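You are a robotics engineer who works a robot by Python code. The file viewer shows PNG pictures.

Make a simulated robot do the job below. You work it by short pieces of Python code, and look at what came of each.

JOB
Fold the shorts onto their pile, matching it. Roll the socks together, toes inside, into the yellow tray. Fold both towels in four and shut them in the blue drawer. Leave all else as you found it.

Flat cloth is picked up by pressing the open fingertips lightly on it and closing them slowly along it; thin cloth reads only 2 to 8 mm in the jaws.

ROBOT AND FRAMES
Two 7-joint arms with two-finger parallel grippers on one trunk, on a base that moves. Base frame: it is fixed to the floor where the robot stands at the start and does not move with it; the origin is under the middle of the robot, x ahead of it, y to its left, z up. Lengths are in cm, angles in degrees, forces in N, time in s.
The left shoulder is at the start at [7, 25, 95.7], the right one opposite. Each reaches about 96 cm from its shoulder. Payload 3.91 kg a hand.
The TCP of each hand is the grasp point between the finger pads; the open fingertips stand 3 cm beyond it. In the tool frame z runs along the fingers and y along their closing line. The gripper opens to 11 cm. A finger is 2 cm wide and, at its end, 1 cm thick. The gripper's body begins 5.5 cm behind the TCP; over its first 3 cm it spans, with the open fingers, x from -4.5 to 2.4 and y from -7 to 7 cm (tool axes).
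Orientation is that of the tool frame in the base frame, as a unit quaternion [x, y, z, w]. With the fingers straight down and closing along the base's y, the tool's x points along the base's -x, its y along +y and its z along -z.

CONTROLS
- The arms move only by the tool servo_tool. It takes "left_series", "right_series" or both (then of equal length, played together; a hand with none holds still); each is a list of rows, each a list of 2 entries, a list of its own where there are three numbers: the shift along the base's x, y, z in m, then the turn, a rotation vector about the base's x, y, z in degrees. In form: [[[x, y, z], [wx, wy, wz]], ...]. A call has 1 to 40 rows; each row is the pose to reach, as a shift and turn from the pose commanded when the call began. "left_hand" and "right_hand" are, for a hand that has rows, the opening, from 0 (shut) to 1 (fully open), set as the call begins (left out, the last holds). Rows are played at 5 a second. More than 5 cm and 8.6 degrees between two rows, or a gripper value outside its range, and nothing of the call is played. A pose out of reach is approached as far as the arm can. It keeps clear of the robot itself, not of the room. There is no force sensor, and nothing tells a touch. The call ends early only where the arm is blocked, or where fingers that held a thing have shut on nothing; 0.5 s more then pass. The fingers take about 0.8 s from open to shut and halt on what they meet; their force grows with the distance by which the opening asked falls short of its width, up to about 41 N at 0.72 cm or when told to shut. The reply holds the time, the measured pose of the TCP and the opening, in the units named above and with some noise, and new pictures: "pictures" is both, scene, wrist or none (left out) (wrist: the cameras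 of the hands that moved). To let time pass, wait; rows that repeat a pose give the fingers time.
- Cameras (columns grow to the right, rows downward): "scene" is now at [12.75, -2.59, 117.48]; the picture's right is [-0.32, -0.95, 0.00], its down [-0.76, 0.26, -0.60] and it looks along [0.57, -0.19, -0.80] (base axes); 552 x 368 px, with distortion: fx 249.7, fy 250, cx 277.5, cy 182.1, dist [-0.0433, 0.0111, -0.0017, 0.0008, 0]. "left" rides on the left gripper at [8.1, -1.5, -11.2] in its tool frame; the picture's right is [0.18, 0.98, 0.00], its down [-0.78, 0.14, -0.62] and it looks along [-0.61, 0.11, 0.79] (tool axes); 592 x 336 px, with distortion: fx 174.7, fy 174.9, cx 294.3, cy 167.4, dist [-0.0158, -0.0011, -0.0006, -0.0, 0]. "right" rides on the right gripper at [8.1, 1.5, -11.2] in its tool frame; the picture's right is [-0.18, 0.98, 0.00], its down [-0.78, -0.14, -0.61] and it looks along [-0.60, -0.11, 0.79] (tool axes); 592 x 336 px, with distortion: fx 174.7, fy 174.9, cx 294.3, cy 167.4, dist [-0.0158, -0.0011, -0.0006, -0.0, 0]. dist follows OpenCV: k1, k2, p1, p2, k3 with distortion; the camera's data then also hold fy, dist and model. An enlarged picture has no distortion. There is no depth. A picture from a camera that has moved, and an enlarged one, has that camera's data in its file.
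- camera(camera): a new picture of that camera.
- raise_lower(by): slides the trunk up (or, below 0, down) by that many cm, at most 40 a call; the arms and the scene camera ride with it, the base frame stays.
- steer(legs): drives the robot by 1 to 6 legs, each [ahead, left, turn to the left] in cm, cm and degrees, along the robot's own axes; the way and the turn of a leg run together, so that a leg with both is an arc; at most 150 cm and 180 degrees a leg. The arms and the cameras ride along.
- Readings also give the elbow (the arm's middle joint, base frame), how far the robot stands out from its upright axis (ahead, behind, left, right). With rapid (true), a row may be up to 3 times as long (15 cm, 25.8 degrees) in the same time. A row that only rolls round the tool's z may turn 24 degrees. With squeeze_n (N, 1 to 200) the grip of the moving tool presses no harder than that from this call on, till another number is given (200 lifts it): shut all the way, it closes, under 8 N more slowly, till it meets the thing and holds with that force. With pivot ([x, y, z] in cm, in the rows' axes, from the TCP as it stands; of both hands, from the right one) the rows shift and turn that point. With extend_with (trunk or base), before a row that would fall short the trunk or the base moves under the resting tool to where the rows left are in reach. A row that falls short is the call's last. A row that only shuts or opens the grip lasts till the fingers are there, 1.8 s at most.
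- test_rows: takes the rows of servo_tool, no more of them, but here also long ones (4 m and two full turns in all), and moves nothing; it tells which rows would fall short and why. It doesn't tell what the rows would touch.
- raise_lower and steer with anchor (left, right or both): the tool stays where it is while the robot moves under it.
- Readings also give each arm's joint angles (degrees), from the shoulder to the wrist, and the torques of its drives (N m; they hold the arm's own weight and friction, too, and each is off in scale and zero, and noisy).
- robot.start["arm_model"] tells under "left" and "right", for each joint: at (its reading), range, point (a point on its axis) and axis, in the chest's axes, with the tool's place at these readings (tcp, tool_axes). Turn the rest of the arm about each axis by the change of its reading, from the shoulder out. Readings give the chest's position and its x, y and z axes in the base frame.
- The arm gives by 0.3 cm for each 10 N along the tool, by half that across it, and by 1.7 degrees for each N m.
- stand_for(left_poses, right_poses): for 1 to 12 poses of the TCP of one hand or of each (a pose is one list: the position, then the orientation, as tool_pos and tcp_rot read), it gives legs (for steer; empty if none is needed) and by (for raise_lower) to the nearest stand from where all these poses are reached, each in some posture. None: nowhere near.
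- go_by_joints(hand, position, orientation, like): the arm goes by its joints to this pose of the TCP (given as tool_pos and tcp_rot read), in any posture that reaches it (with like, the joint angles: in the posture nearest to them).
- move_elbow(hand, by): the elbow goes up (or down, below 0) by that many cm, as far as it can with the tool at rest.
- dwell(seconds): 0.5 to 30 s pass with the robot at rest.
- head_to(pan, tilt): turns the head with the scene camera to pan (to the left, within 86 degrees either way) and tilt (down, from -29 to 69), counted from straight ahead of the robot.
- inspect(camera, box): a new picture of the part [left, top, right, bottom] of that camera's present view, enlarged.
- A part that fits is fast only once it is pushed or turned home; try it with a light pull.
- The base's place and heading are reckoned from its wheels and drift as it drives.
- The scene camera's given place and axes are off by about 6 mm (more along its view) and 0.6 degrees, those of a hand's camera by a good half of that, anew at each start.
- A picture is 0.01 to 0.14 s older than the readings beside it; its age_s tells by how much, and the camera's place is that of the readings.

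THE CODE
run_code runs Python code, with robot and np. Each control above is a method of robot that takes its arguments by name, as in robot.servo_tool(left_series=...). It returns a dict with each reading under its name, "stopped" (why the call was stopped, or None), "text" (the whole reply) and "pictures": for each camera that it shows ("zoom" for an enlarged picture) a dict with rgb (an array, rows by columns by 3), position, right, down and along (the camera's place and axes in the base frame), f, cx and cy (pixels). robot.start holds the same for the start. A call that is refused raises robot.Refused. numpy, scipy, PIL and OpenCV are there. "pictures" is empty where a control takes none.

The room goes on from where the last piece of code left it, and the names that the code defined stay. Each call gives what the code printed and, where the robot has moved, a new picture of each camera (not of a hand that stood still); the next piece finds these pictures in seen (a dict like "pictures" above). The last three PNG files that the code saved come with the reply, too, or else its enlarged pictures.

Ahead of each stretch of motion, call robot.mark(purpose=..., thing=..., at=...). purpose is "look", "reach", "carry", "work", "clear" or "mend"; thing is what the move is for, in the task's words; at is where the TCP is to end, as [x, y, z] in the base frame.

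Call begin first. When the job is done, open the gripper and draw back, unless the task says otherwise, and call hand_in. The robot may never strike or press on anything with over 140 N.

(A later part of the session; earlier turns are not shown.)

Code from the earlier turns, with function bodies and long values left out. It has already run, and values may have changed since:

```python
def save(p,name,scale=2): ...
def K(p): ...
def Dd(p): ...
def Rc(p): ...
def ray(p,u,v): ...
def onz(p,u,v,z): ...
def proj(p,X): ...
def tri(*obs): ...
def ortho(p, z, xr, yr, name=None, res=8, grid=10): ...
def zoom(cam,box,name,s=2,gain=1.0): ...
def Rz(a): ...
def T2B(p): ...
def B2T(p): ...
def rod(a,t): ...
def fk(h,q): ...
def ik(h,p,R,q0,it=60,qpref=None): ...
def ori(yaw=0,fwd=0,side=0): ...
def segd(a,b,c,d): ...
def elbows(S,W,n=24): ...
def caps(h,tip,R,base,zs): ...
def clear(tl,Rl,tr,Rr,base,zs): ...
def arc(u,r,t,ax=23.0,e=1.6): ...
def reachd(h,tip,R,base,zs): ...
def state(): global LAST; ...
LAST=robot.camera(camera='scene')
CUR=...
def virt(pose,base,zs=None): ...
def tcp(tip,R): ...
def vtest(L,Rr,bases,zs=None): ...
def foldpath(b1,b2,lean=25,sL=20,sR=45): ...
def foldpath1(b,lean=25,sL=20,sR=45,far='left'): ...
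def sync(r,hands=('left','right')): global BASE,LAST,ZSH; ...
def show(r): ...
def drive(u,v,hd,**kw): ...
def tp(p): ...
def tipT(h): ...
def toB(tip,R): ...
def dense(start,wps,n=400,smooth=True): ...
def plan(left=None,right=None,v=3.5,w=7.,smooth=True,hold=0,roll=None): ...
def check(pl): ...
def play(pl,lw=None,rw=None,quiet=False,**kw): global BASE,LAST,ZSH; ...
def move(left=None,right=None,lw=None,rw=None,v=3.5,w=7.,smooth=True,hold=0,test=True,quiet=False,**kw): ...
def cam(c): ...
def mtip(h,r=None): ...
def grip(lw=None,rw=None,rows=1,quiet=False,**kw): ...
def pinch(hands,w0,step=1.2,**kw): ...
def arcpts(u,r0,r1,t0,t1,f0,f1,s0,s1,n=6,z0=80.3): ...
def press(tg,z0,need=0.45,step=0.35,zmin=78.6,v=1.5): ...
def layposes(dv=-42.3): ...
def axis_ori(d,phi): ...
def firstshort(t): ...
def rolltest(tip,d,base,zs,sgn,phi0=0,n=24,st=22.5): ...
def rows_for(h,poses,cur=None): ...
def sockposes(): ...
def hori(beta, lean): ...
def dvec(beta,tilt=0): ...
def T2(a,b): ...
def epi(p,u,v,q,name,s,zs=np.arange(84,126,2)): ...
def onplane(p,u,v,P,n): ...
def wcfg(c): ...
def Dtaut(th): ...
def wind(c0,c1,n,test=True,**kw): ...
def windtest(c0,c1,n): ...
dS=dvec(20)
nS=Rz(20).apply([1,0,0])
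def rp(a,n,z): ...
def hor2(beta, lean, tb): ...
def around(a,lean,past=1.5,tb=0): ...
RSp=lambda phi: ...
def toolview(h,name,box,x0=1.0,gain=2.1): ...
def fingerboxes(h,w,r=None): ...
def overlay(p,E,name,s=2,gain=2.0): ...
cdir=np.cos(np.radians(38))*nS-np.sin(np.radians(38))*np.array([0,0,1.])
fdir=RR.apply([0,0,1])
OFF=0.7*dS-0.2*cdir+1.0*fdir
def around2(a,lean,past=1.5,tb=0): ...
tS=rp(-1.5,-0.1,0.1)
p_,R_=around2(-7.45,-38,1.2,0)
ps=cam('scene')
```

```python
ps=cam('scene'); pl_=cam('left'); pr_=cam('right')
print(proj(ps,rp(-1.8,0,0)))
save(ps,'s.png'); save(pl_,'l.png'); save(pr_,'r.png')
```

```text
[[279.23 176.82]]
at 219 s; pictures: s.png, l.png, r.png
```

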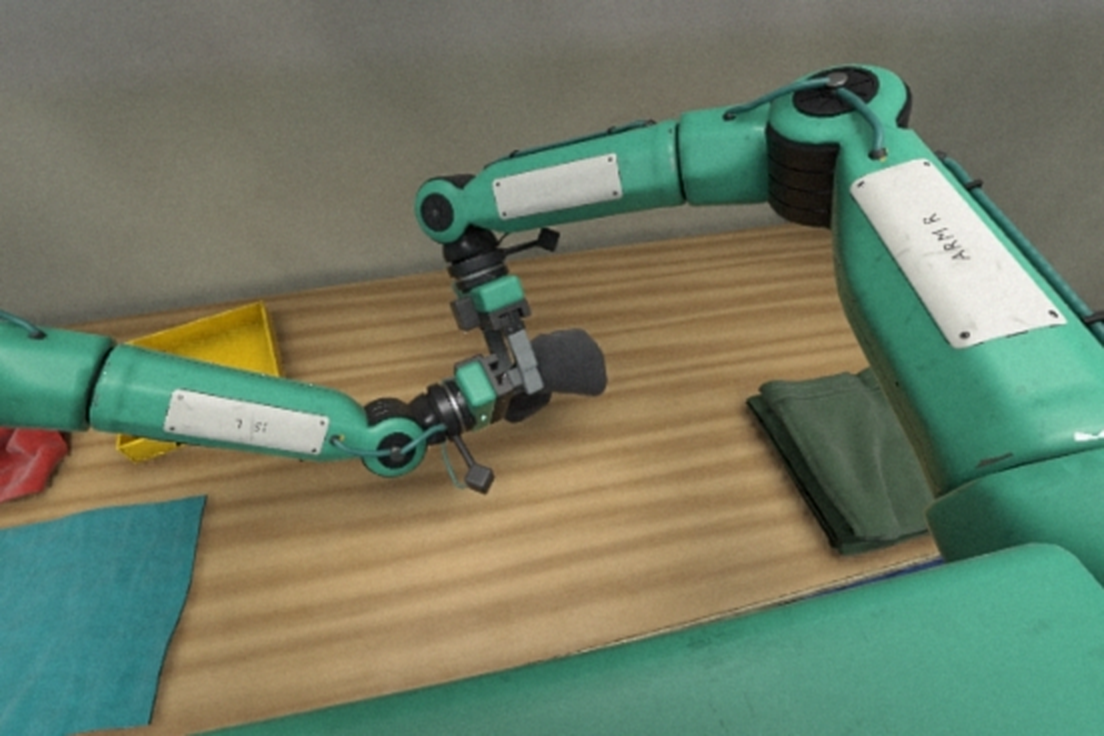

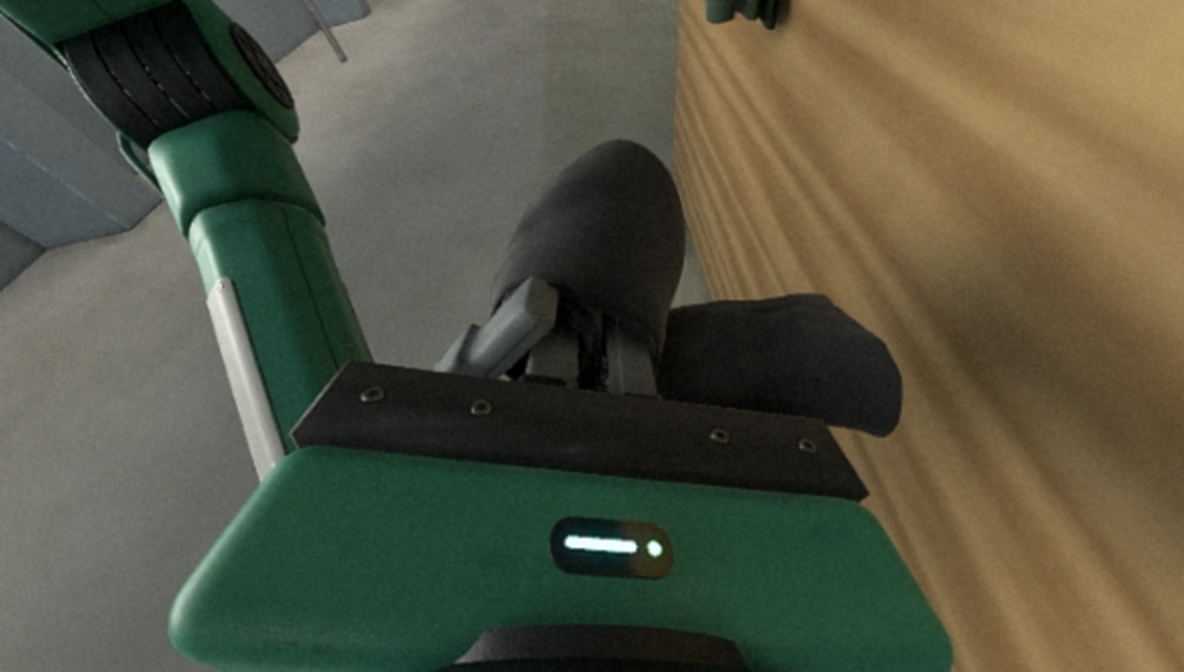

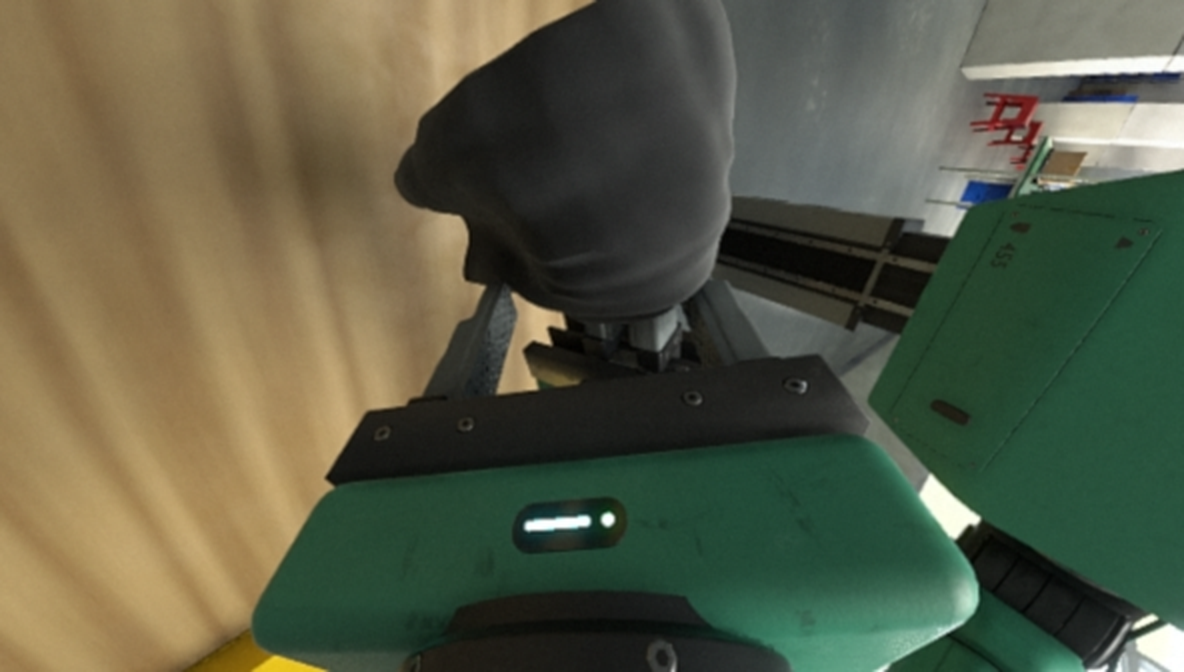

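```python
z1=zoom('scene',[235,140,325,220],'zs.png',s=2,gain=2.0)
z2=zoom('left',[200,55,470,235],'zl.png',s=2,gain=2.2)
z3=zoom('right',[170,0,420,200],'zr.png',s=2,gain=2.0)
print(np.round(tipT('left')[0],2) if isinstance(tipT('left'),tuple) else tipT('left'), tipT('right'))
print(p_,R_.as_matrix())
```

```text
[ 68.45  15.47 101.35] (array([66.47, 20.02, 98.8 ]), Rotation.from_matrix(array([[ 0.34, -0.74, -0.58],
                            [-0.94, -0.27, -0.21],
                            [ 0.  ,  0.62, -0.79]])))
[65.32 19.6  99.75] [[ 0.34 -0.74 -0.58]
 [-0.94 -0.27 -0.21]
 [ 0.    0.62 -0.79]]
at 222 s; pictures: zs.png, zl.png, zr.png
```

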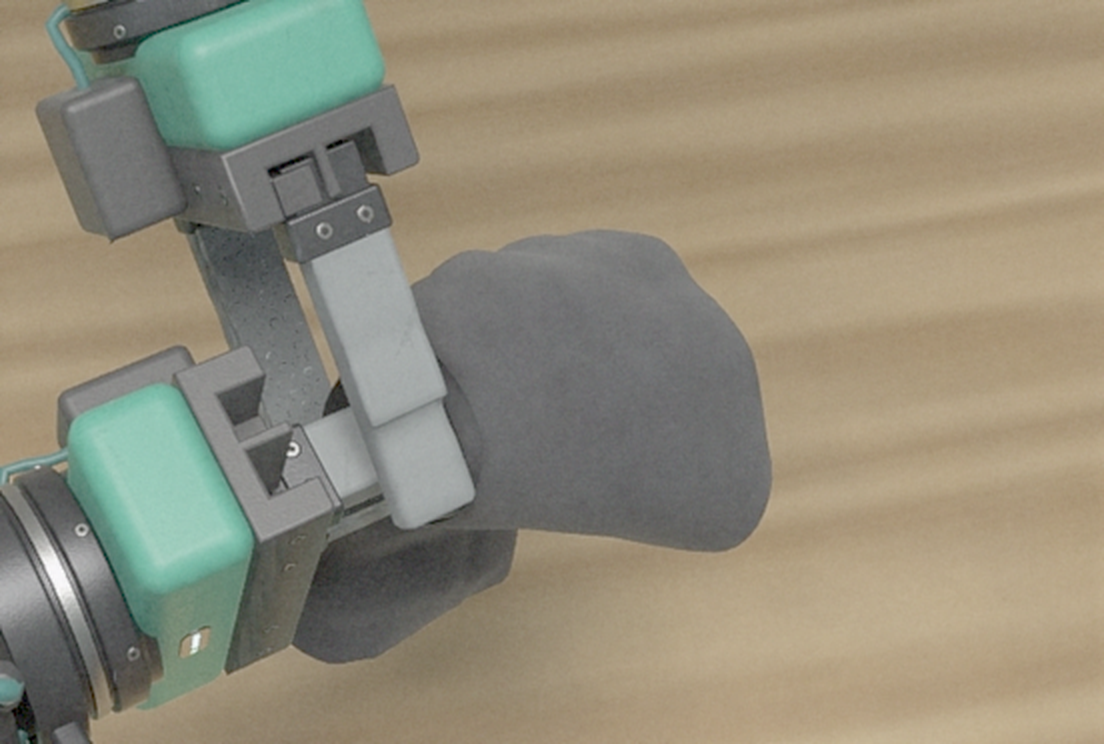

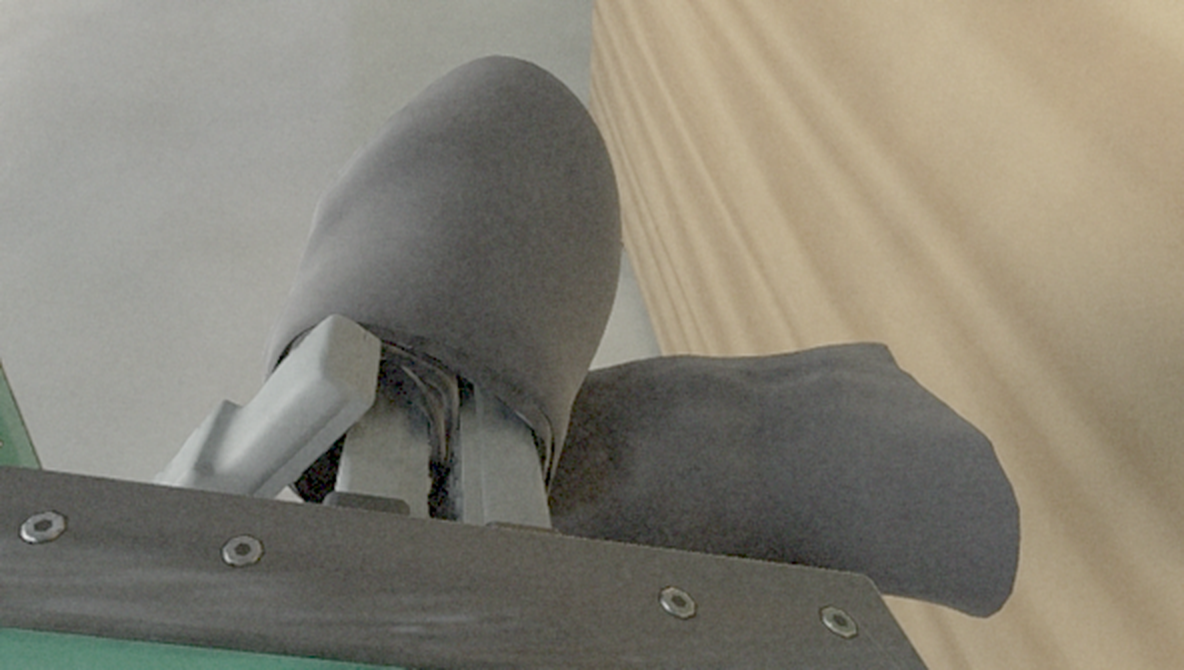

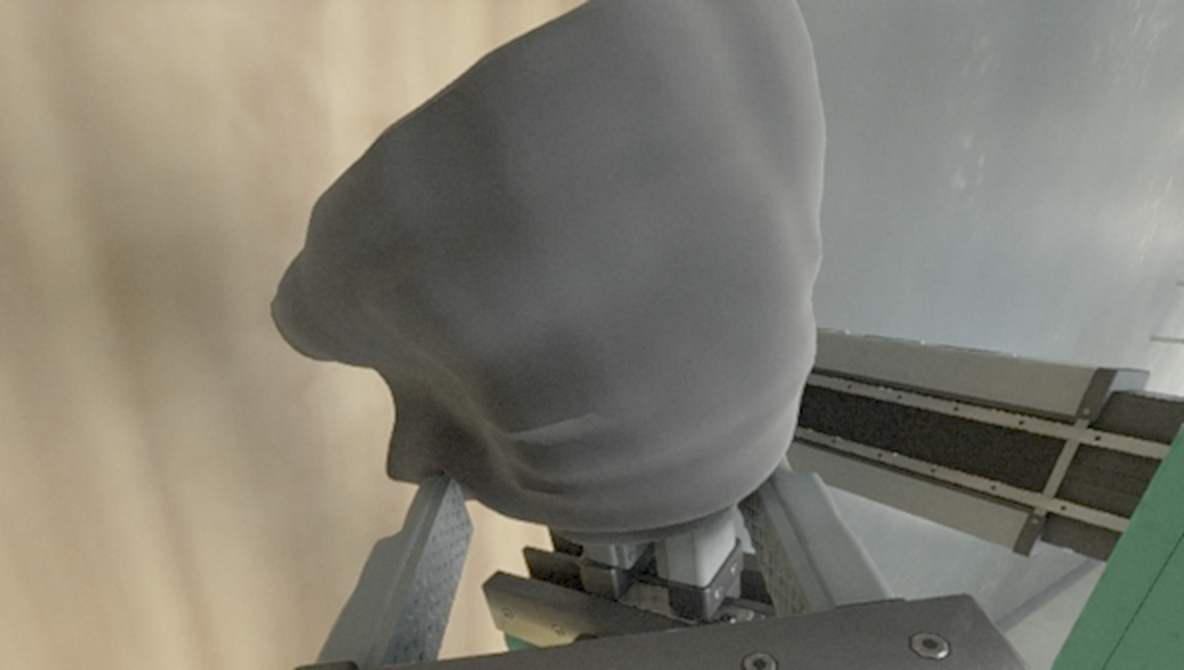

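```python
robot.mark(purpose='work',thing='sock roll: slide it off the left fingers',at=list(T2B(rp(-3.5,0,0))))
pR,RR=tipT('right')
r=move(left=[(rp(-1.8,0,0),RSp(470))],right=[(pR-0.35*cdir,RR)],lw=1.0,v=1.0,hold=1)
print(LAST['left_gripper_width'])
r=move(left=[(rp(-3.5,0,0),RSp(470))],v=0.5)
print(LAST['left_gripper_width'],mtip('left'),mtip('right'))
z1=zoom('scene',[235,140,325,220],'zs.png',s=2,gain=2.0)
z2=zoom('left',[200,55,470,235],'zl.png',s=2,gain=2.2)
z3=zoom('right',[170,0,420,200],'zr.png',s=2,gain=2.0)
```

```text
t 222.7 stop=None base(T) [15.84 25.67] hd 0.0 zs 125.6
 left tip(T) [ 68.39  15.58 101.32] err [-0.06  0.12 -0.02] 0.3deg w 0.96 q [86, 26, -124, 111, -73, -38, -140]
 right tip(T) [66.2  20.14 99.08] err [-0.01  0.22  0.07] 0.2deg w 7.60 q [96, 13, -113, 81, 126, -98, -48]
0.96
t 223.9 stop=None base(T) [15.84 25.67] hd 0.0 zs 125.6
 left tip(T) [ 67.88  17.18 101.29] err [ 0.01  0.11 -0.05] 0.4deg w 0.96 q [86, 29, -125, 112, -74, -37, -140]
 right tip(T) [66.15 20.25 99.09] err [-0.06  0.32  0.08] 0.1deg w 7.60 q [96, 13, -113, 81, 126, -98, -48]
0.96 [ 67.88  17.18 101.29] [66.15 20.25 99.09]
at 224 s; pictures: scene, left, zs.png, zl.png, zr.png
```

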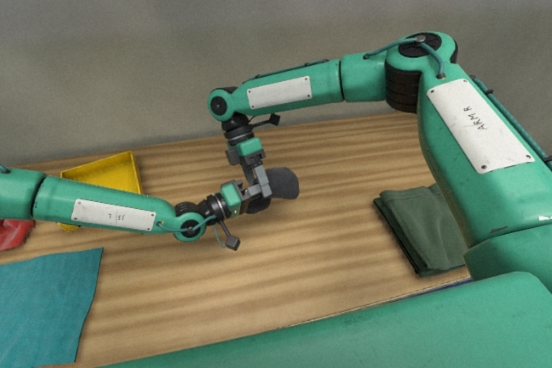

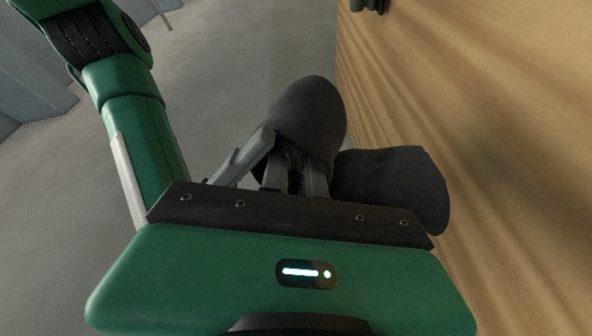

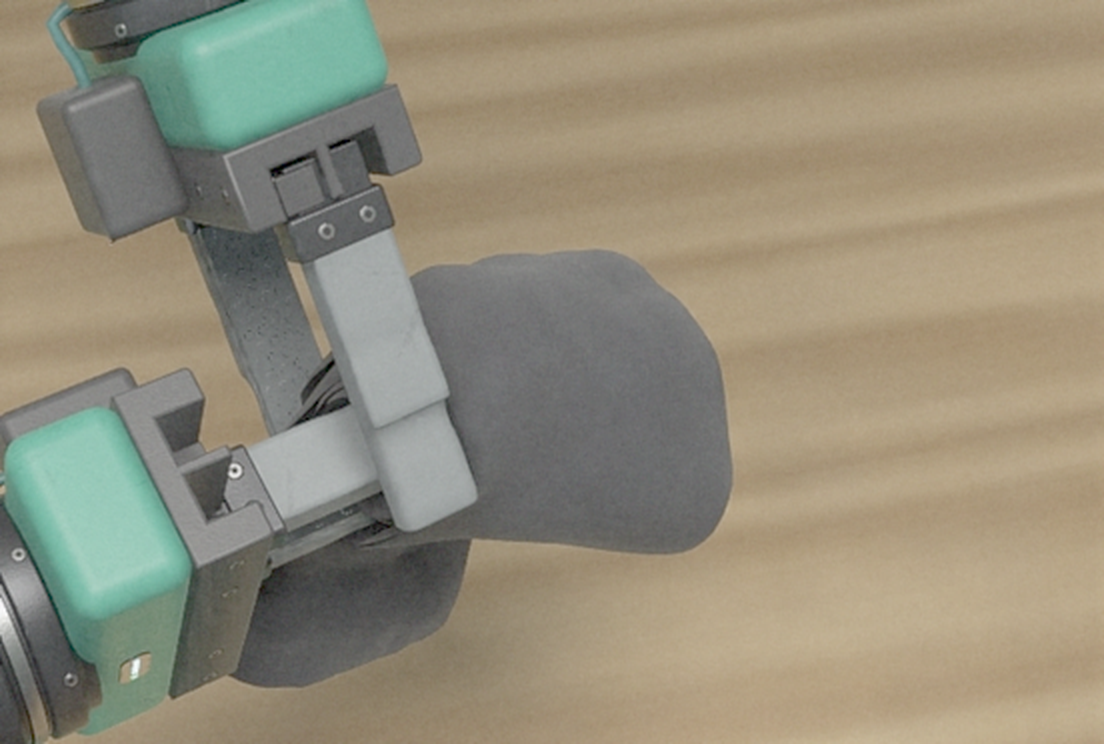

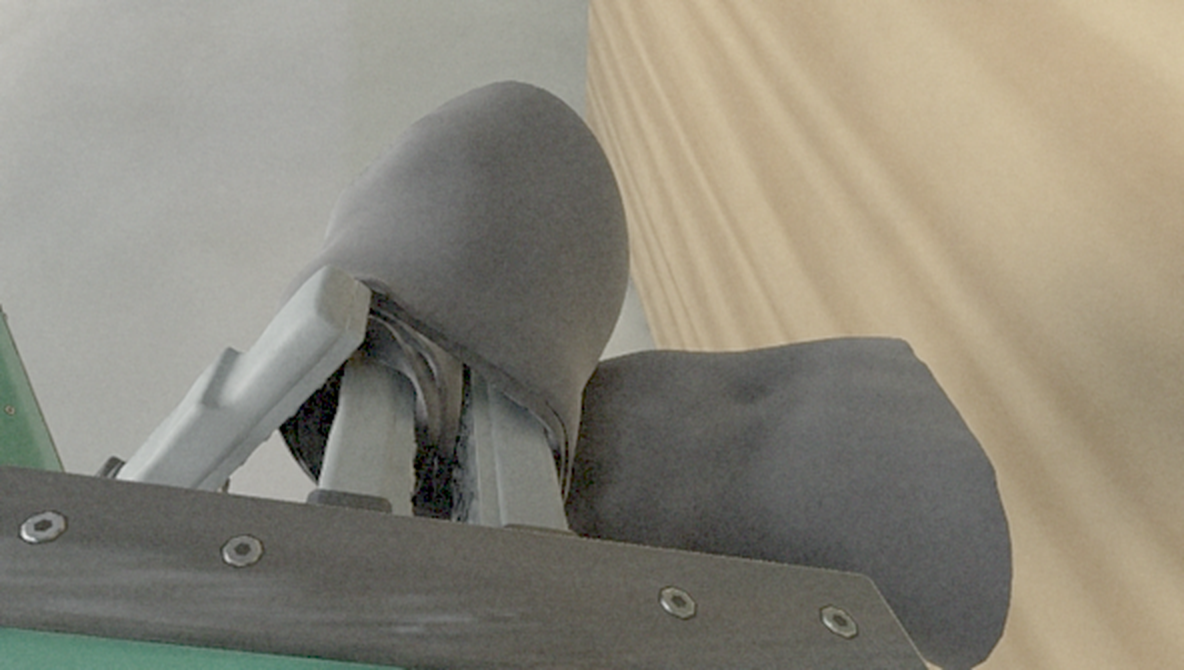

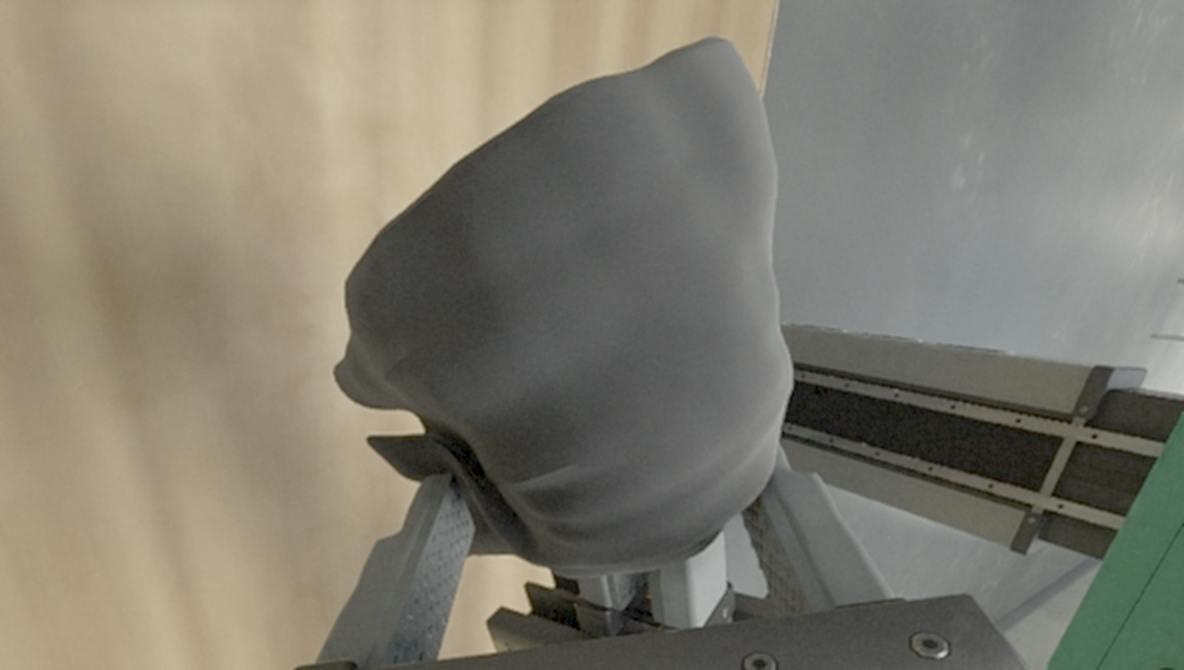

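```python
from PIL import Image, ImageDraw
tS1=rp(-3.5,0,0)
def rq(a,n,z): return tS1+a*dS+n*nS+np.array([0,0,z])
RL=RSp(470); xL,yL,zL=RL.as_matrix().T
print(xL@nS,xL[2],yL@nS,yL[2])
def rings(p,name,off=np.zeros(3),aa=(-8,-7,-6,-5,-4,-3,0,2,4),hy=2.6,hx=1.7,gain=2.2,s=2):
    im=Image.fromarray(np.clip(255*(p['rgb']/255.)**(1/gain*1.3)*1.0,0,255).astype(np.uint8)); im=im.resize((im.width*s,im.height*s),Image.LANCZOS); d=ImageDraw.Draw(im)
    cols=['red','orange','yellow','lime','cyan','blue','magenta','white','pink']
    for a,c in zip(aa,cols):
        th=np.radians(np.arange(0,361,10))
        P=np.array([tS1+off+a*dS+hx*np.sign(np.cos(t))*abs(np.cos(t))**0.6*xL+hy*np.sign(np.sin(t))*abs(np.sin(t))**0.6*yL for t in th])
        q=proj(p,P)*s+(s-1)/2
        d.line([tuple(x) for x in q],fill=c,width=1); d.text(tuple(q[9]),str(a),fill=c)
    im.save(name)
print(z1.keys() if isinstance(z1,dict) else type(z1))
rings(z2,'a.png',aa=(-7,-6,-5,-4,-3,0))
rings(z3,'b.png',off=OFF,aa=(-7,-6,-5,-4,-3,0))
rings(z1,'c.png',aa=(-7,-6,-5,-4,-3,0,2,4))
```

```text
-0.9396926207859082 -0.3420201433256697 0.3420201433256697 -0.9396926207859081
dict_keys(['position', 'right', 'down', 'along', 'f', 'cx', 'cy', 'age_s', 'rgb'])
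at 224 s; pictures: a.png, b.png, c.png
```

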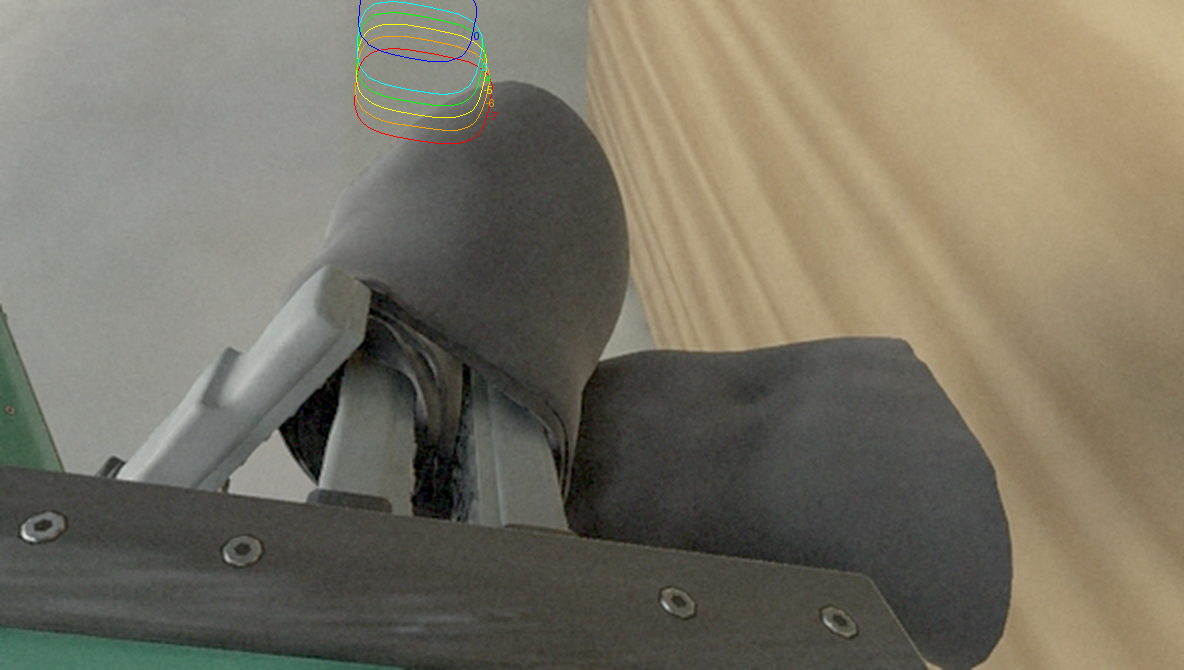

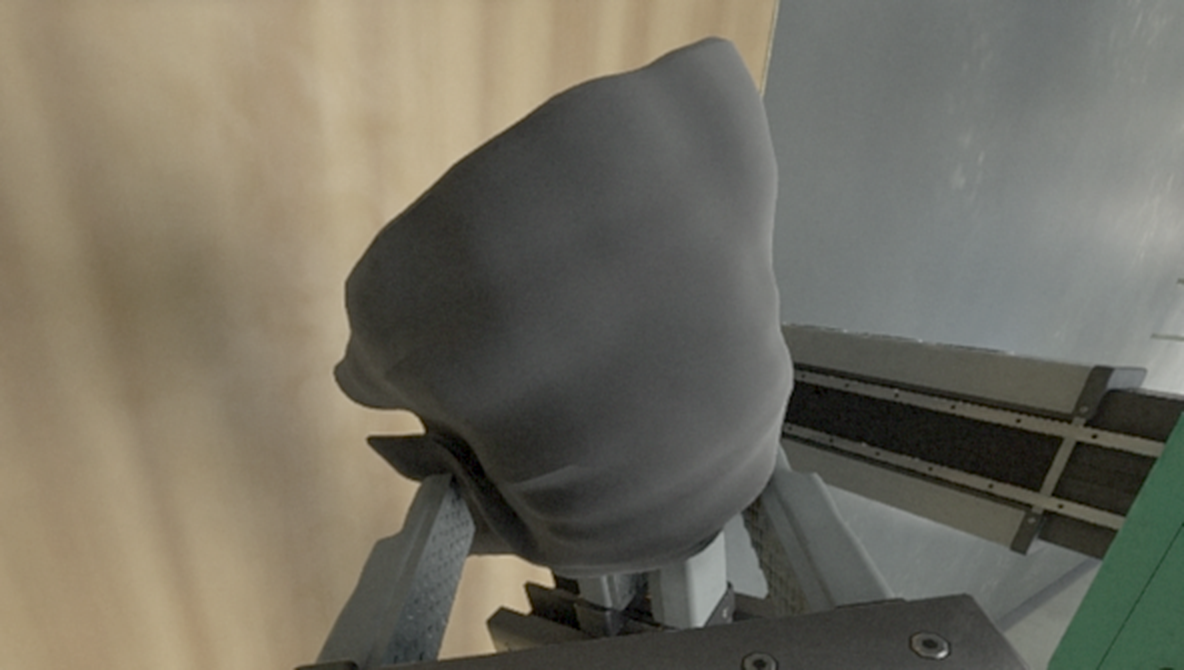

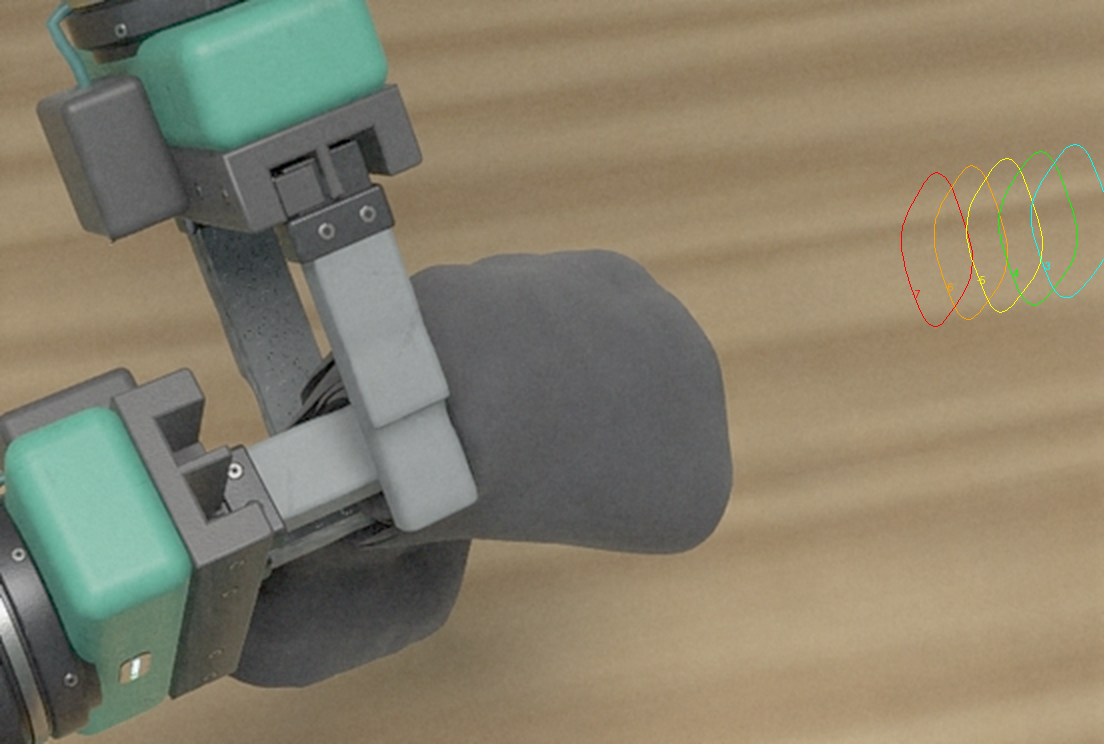

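```python
rings(tp(z2),'a.png',aa=(-7,-6,-5,-4,-3,0))
rings(tp(z3),'b.png',off=OFF,aa=(-7,-6,-5,-4,-3,0,2,4))
rings(tp(z1),'c.png',aa=(-7,-6,-5,-4,-3,0,2,4))
```

```text
at 224 s; pictures: a.png, b.png, c.png
```

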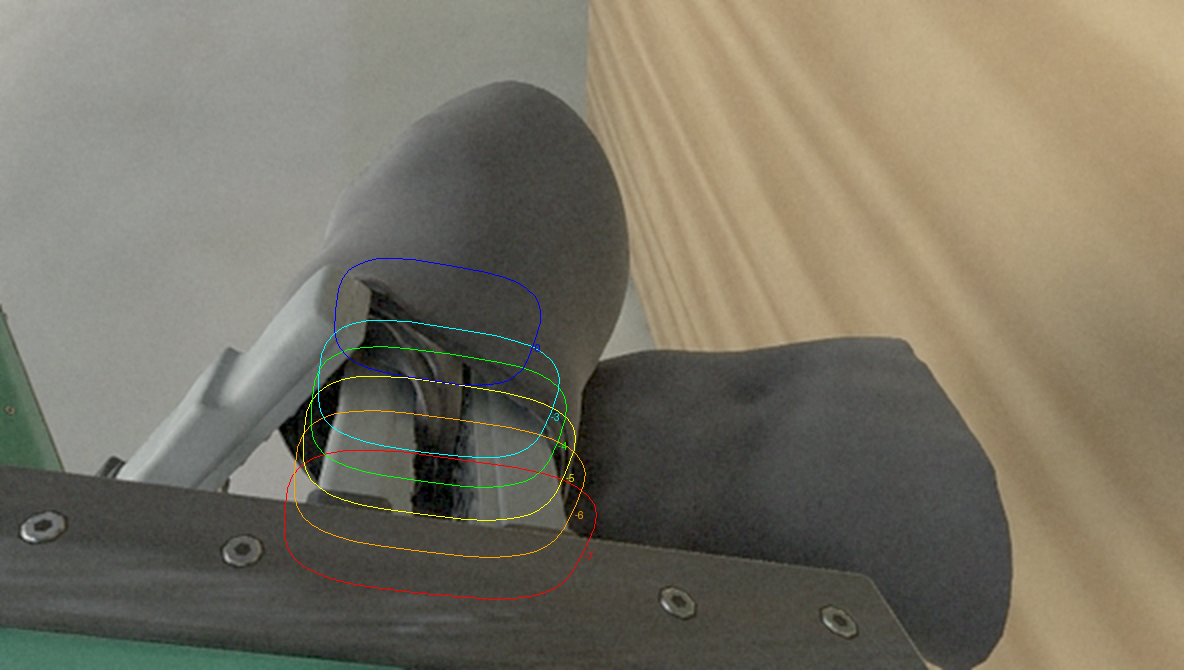

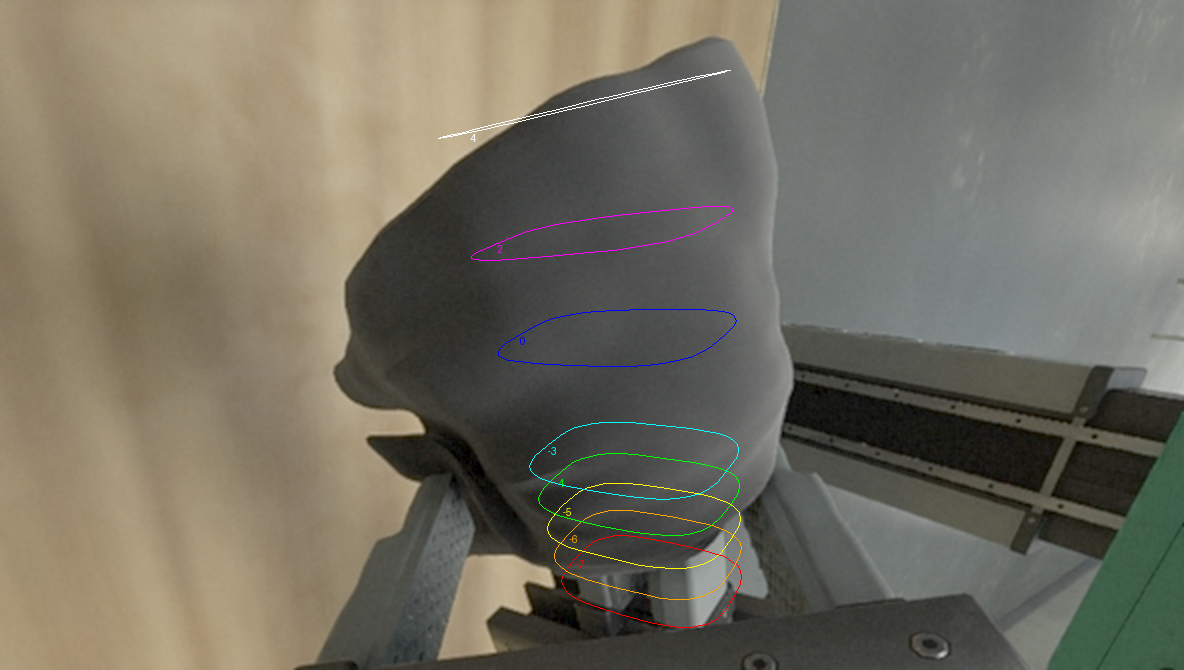

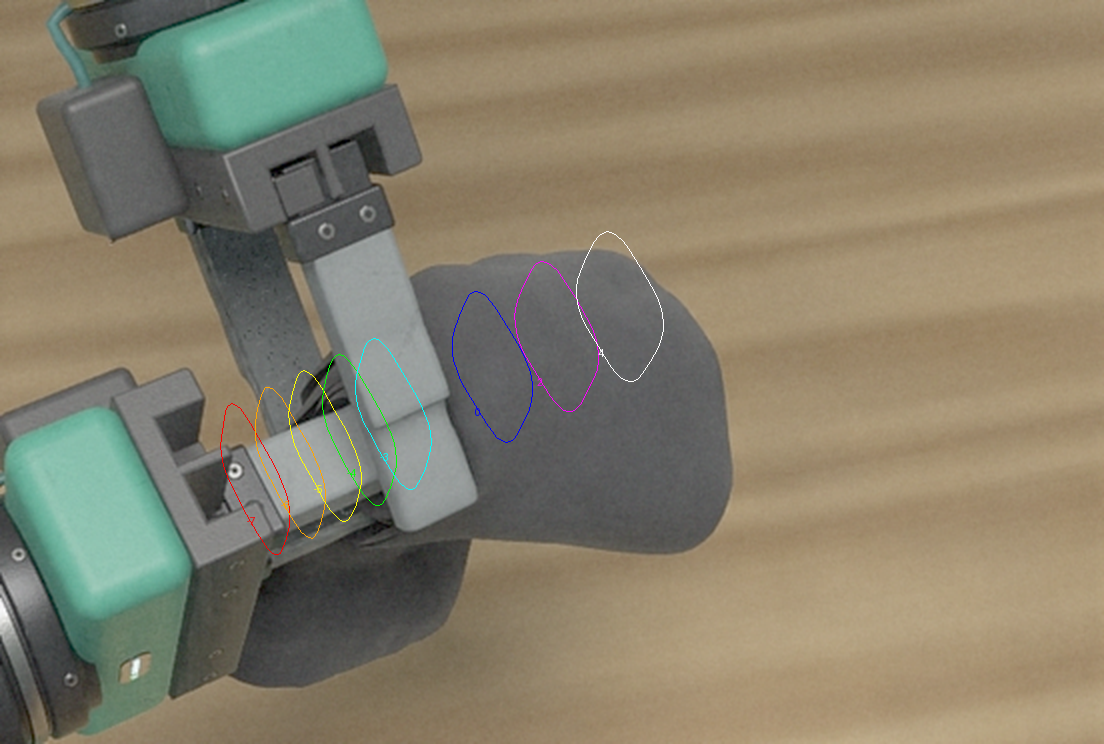

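```python
robot.mark(purpose='work',thing='sock roll: set both right fingers behind its edge',at=list(T2B(tipT('right')[0]-1.25*cdir+0.5*fdir)))
pR,RR=tipT('right')
pR2=pR-1.25*cdir+0.5*fdir
r=move(left=[(rp(-1.0,0,0),RSp(470)),(rp(-0.1,0,0),RSp(470)),(rp(-0.1,0,0),RSp(470))],right=[(pR,RR),(pR-0.4*cdir+0.2*fdir,RR),(pR2,RR)],v=1.0)
z1=zoom('scene',[235,140,325,220],'zs.png',s=2,gain=2.0)
z2=zoom('left',[200,55,470,235],'zl.png',s=2,gain=2.2)
z3=zoom('right',[170,0,420,200],'zr.png',s=2,gain=2.0)
```

```text
t 225.8 stop=None base(T) [15.84 25.67] hd 0.0 zs 125.5
 left tip(T) [ 68.93  14.04 101.35] err [-0.1   0.17  0.01] 0.3deg w 1.00 q [86, 24, -124, 109, -71, -37, -140]
 right tip(T) [64.93 19.66 99.39] err [-0.06  0.18  0.  ] 0.3deg w 7.60 q [98, 14, -114, 84, 127, -96, -47]
at 227 s; pictures: scene, right, left, zs.png, zl.png, zr.png
```

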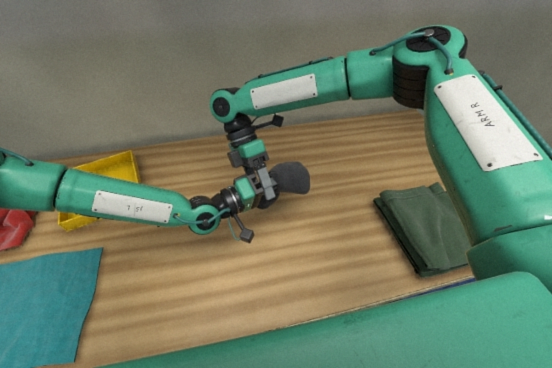

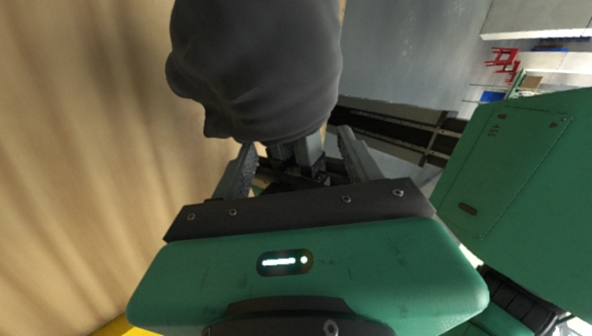

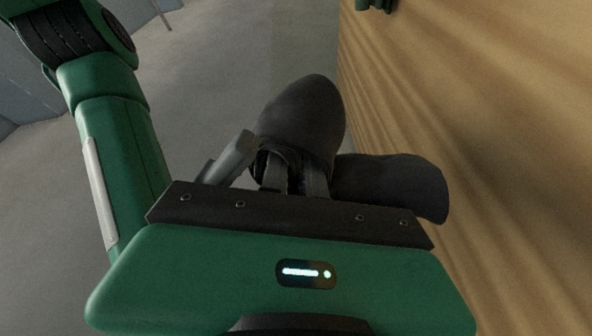

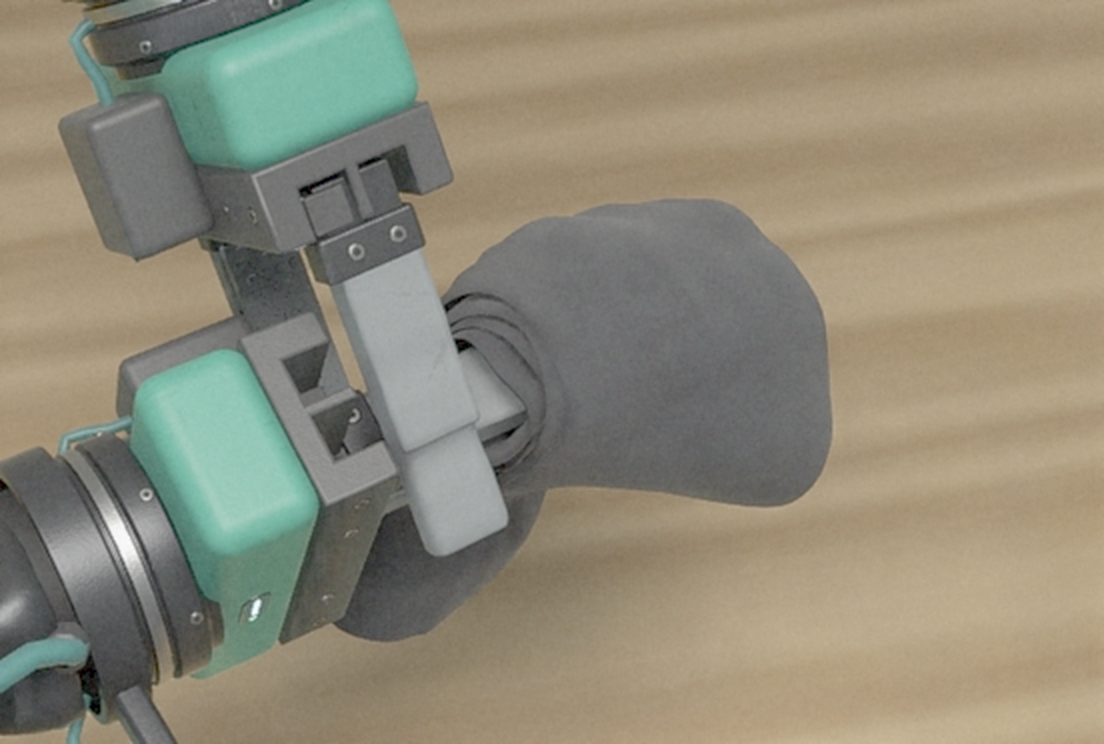

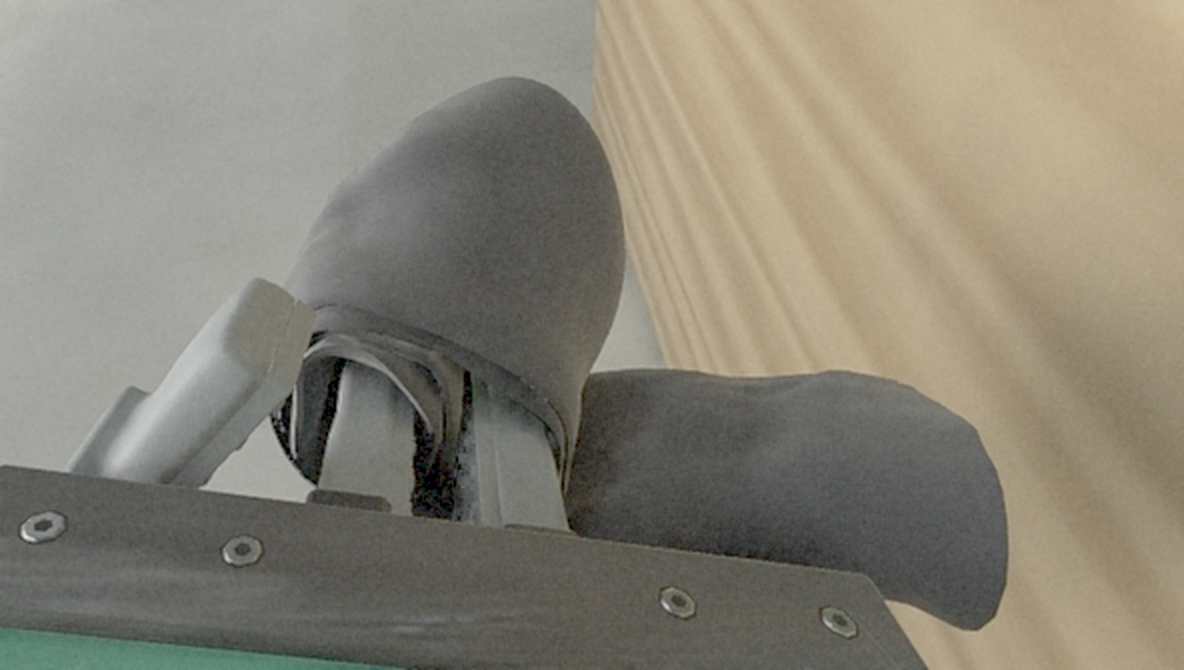

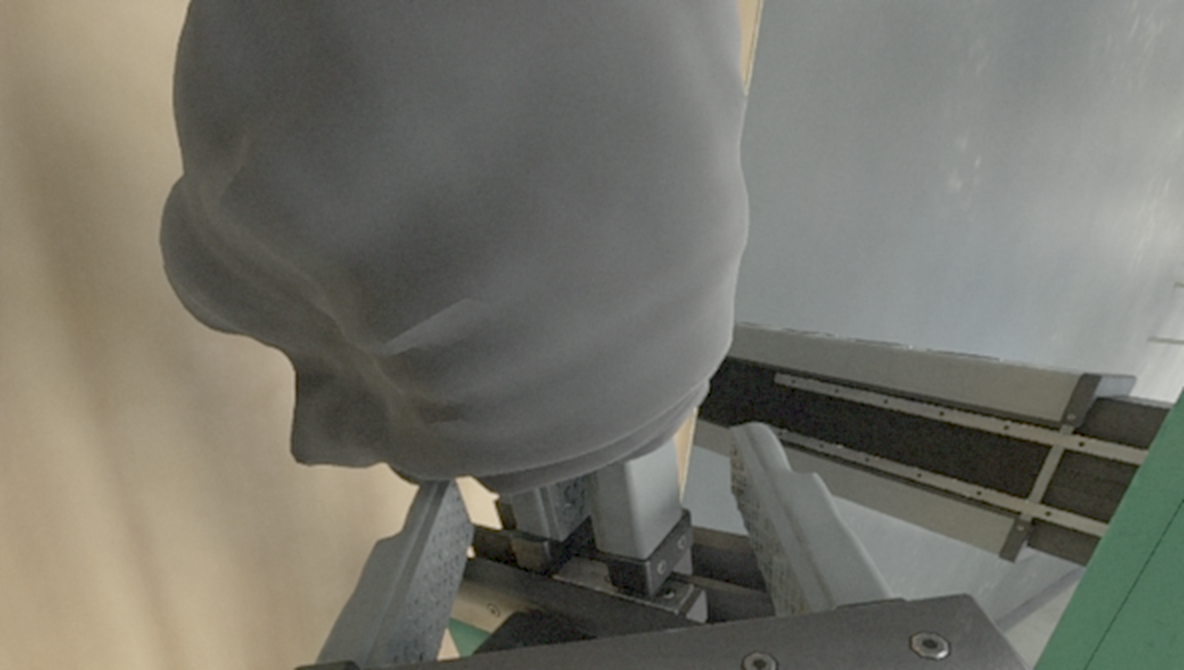

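```python
robot.mark(purpose='work',thing='sock roll: slide it off the left fingers',at=list(T2B(rp(-2.6,0,0))))
r=grip(rw=4.7,squeeze_n=4)
print(LAST['right_gripper_width'],LAST['left_gripper_width'])
z3=zoom('right',[170,0,420,200],'zr0.png',s=2,gain=2.0)
z1=zoom('scene',[235,140,325,220],'zs.png',s=2,gain=2.0)
```

```text
t 228.8 stop=None base(T) [15.84 25.67] hd 0.0 zs 125.5
 left tip(T) [ 68.96  14.02 101.35] err [-0.07  0.15  0.01] 0.3deg w 0.96 q [86, 24, -124, 109, -71, -37, -140]
 right tip(T) [64.91 19.68 99.44] err [-0.07  0.21  0.04] 0.3deg w 4.60 q [98, 14, -114, 84, 127, -97, -47]
4.6 0.96
at 229 s; pictures: scene, right, zr0.png, zs.png
```

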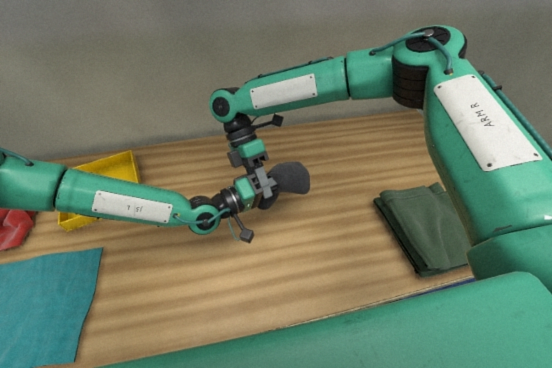

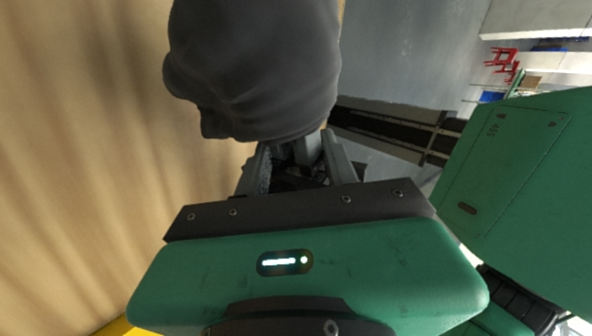

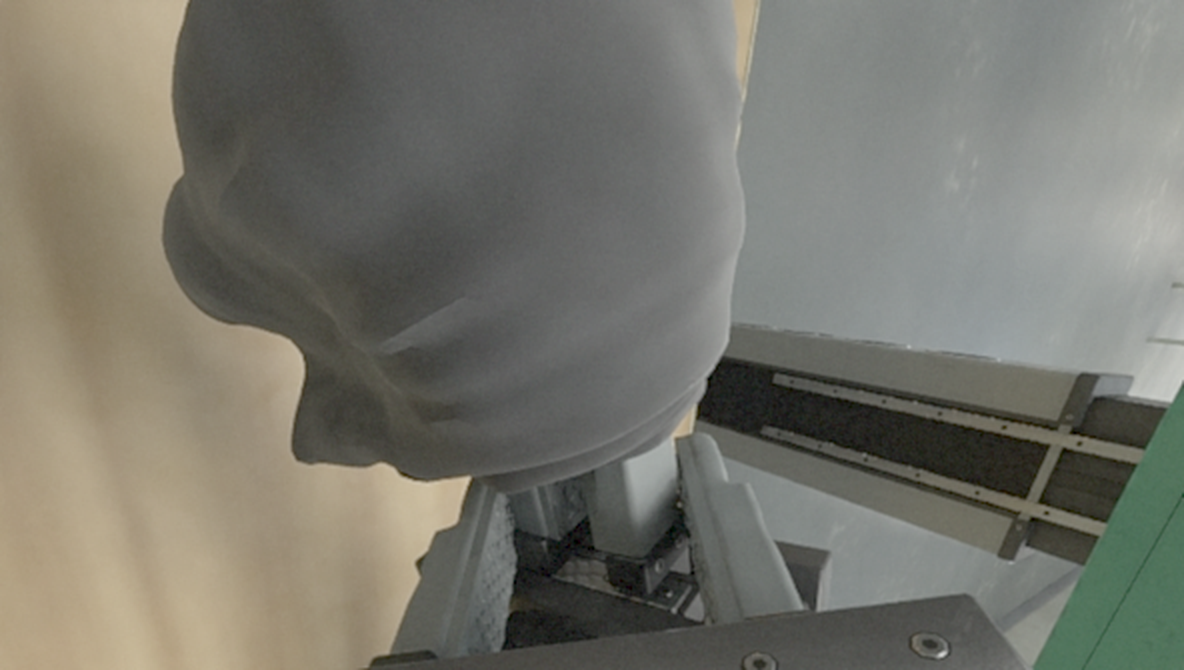

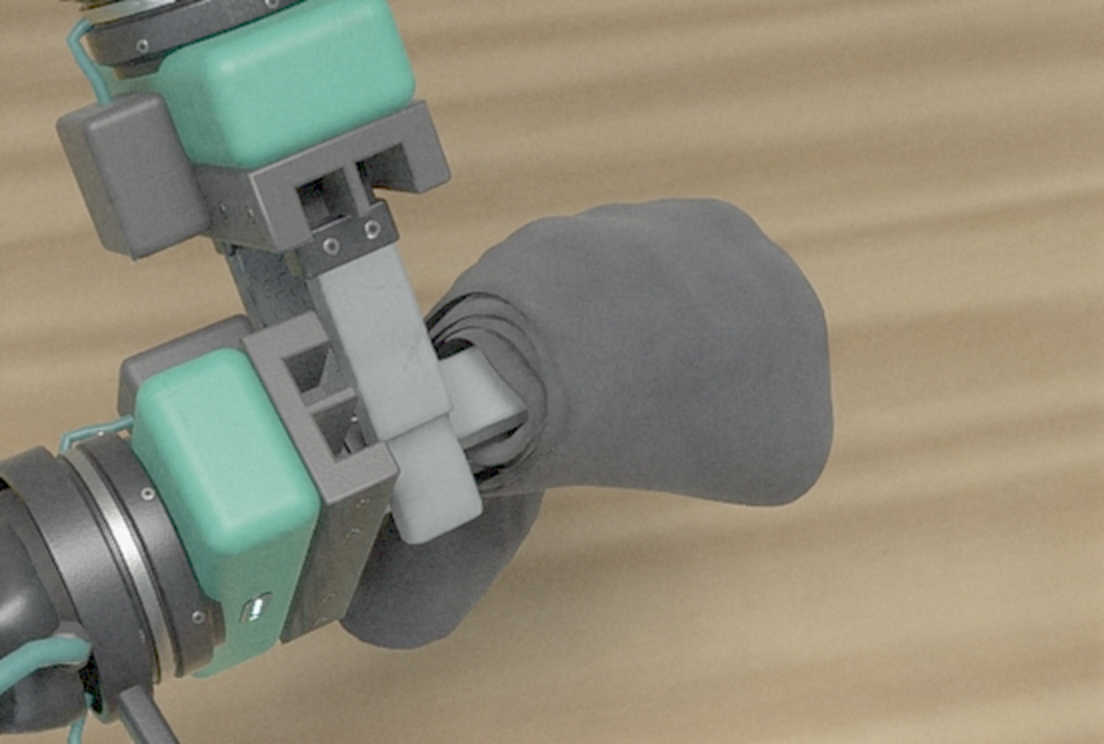

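```python
pR,RR=tipT('right')
r=move(left=[(rp(-2.9,0,0),RSp(470))],right=[(pR,RR)],rw=4.3,v=0.5)
z1=zoom('scene',[235,140,325,220],'zs.png',s=2,gain=2.0)
z2=zoom('left',[200,55,470,235],'zl.png',s=2,gain=2.2)
z3=zoom('right',[170,0,420,200],'zr.png',s=2,gain=2.0)
```

```text
!! t: 231.7
left_tool_pos: [59.03, 37.32, 101.32]
left_tcp_rot: [-0.102, 0.702, -0.622, 0.333]
left_gripper_width: 0.92
left_joint angles: [86.3, 27.6, -125.1, 111.8, -73.2, -37.7, -139.7]
left_joint torques: [20.91, -1.65, 8.0, 3.67, -0.24, -0.91, -0.23]
left_elbow: [37.2, 81.79, 121.99]
right_tool_pos: [58.17, 38.43, 101.8]
right_tcp_rot: [0.842, -0.43, -0.149, 0.29]
right_gripper_width: 4.4
right_joint angles: [97.4, 13.8, -113.3, 84.0, 126.9, -96.4, -46.2]
right_joint torques: [28.82, 0.92, 8.47, -1.47, 0.47, -0.4, 0.05]
right_elbow: [61.12, 10.8, 129.7]
left joints allow a turn about the tool's z of: [40.0, -360.0]
right joints allow a turn about the tool's z of: [240.0, -130.0]
trunk trav
t 231.7 stop=stopped in row 7 (right hand): the held thing left the tool; the commanded pose is now the measured one base(T) [15.84 25.67] hd 0.0 zs 125.4
 left tip(T) [ 68.16  16.44 101.3 ] err [ 0.09 -0.07 -0.03] 0.4deg w 0.92 q [86, 28, -125, 112, -73, -38, -140]
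 right tip(T) [64.87 19.94 99.44] err [-0.11  0.45  0.04] 0.4deg w 4.40 q [97, 14, -113, 84, 127, -96, -46]
at 232 s; pictures: scene, left, zs.png, zl.png, zr.png
```

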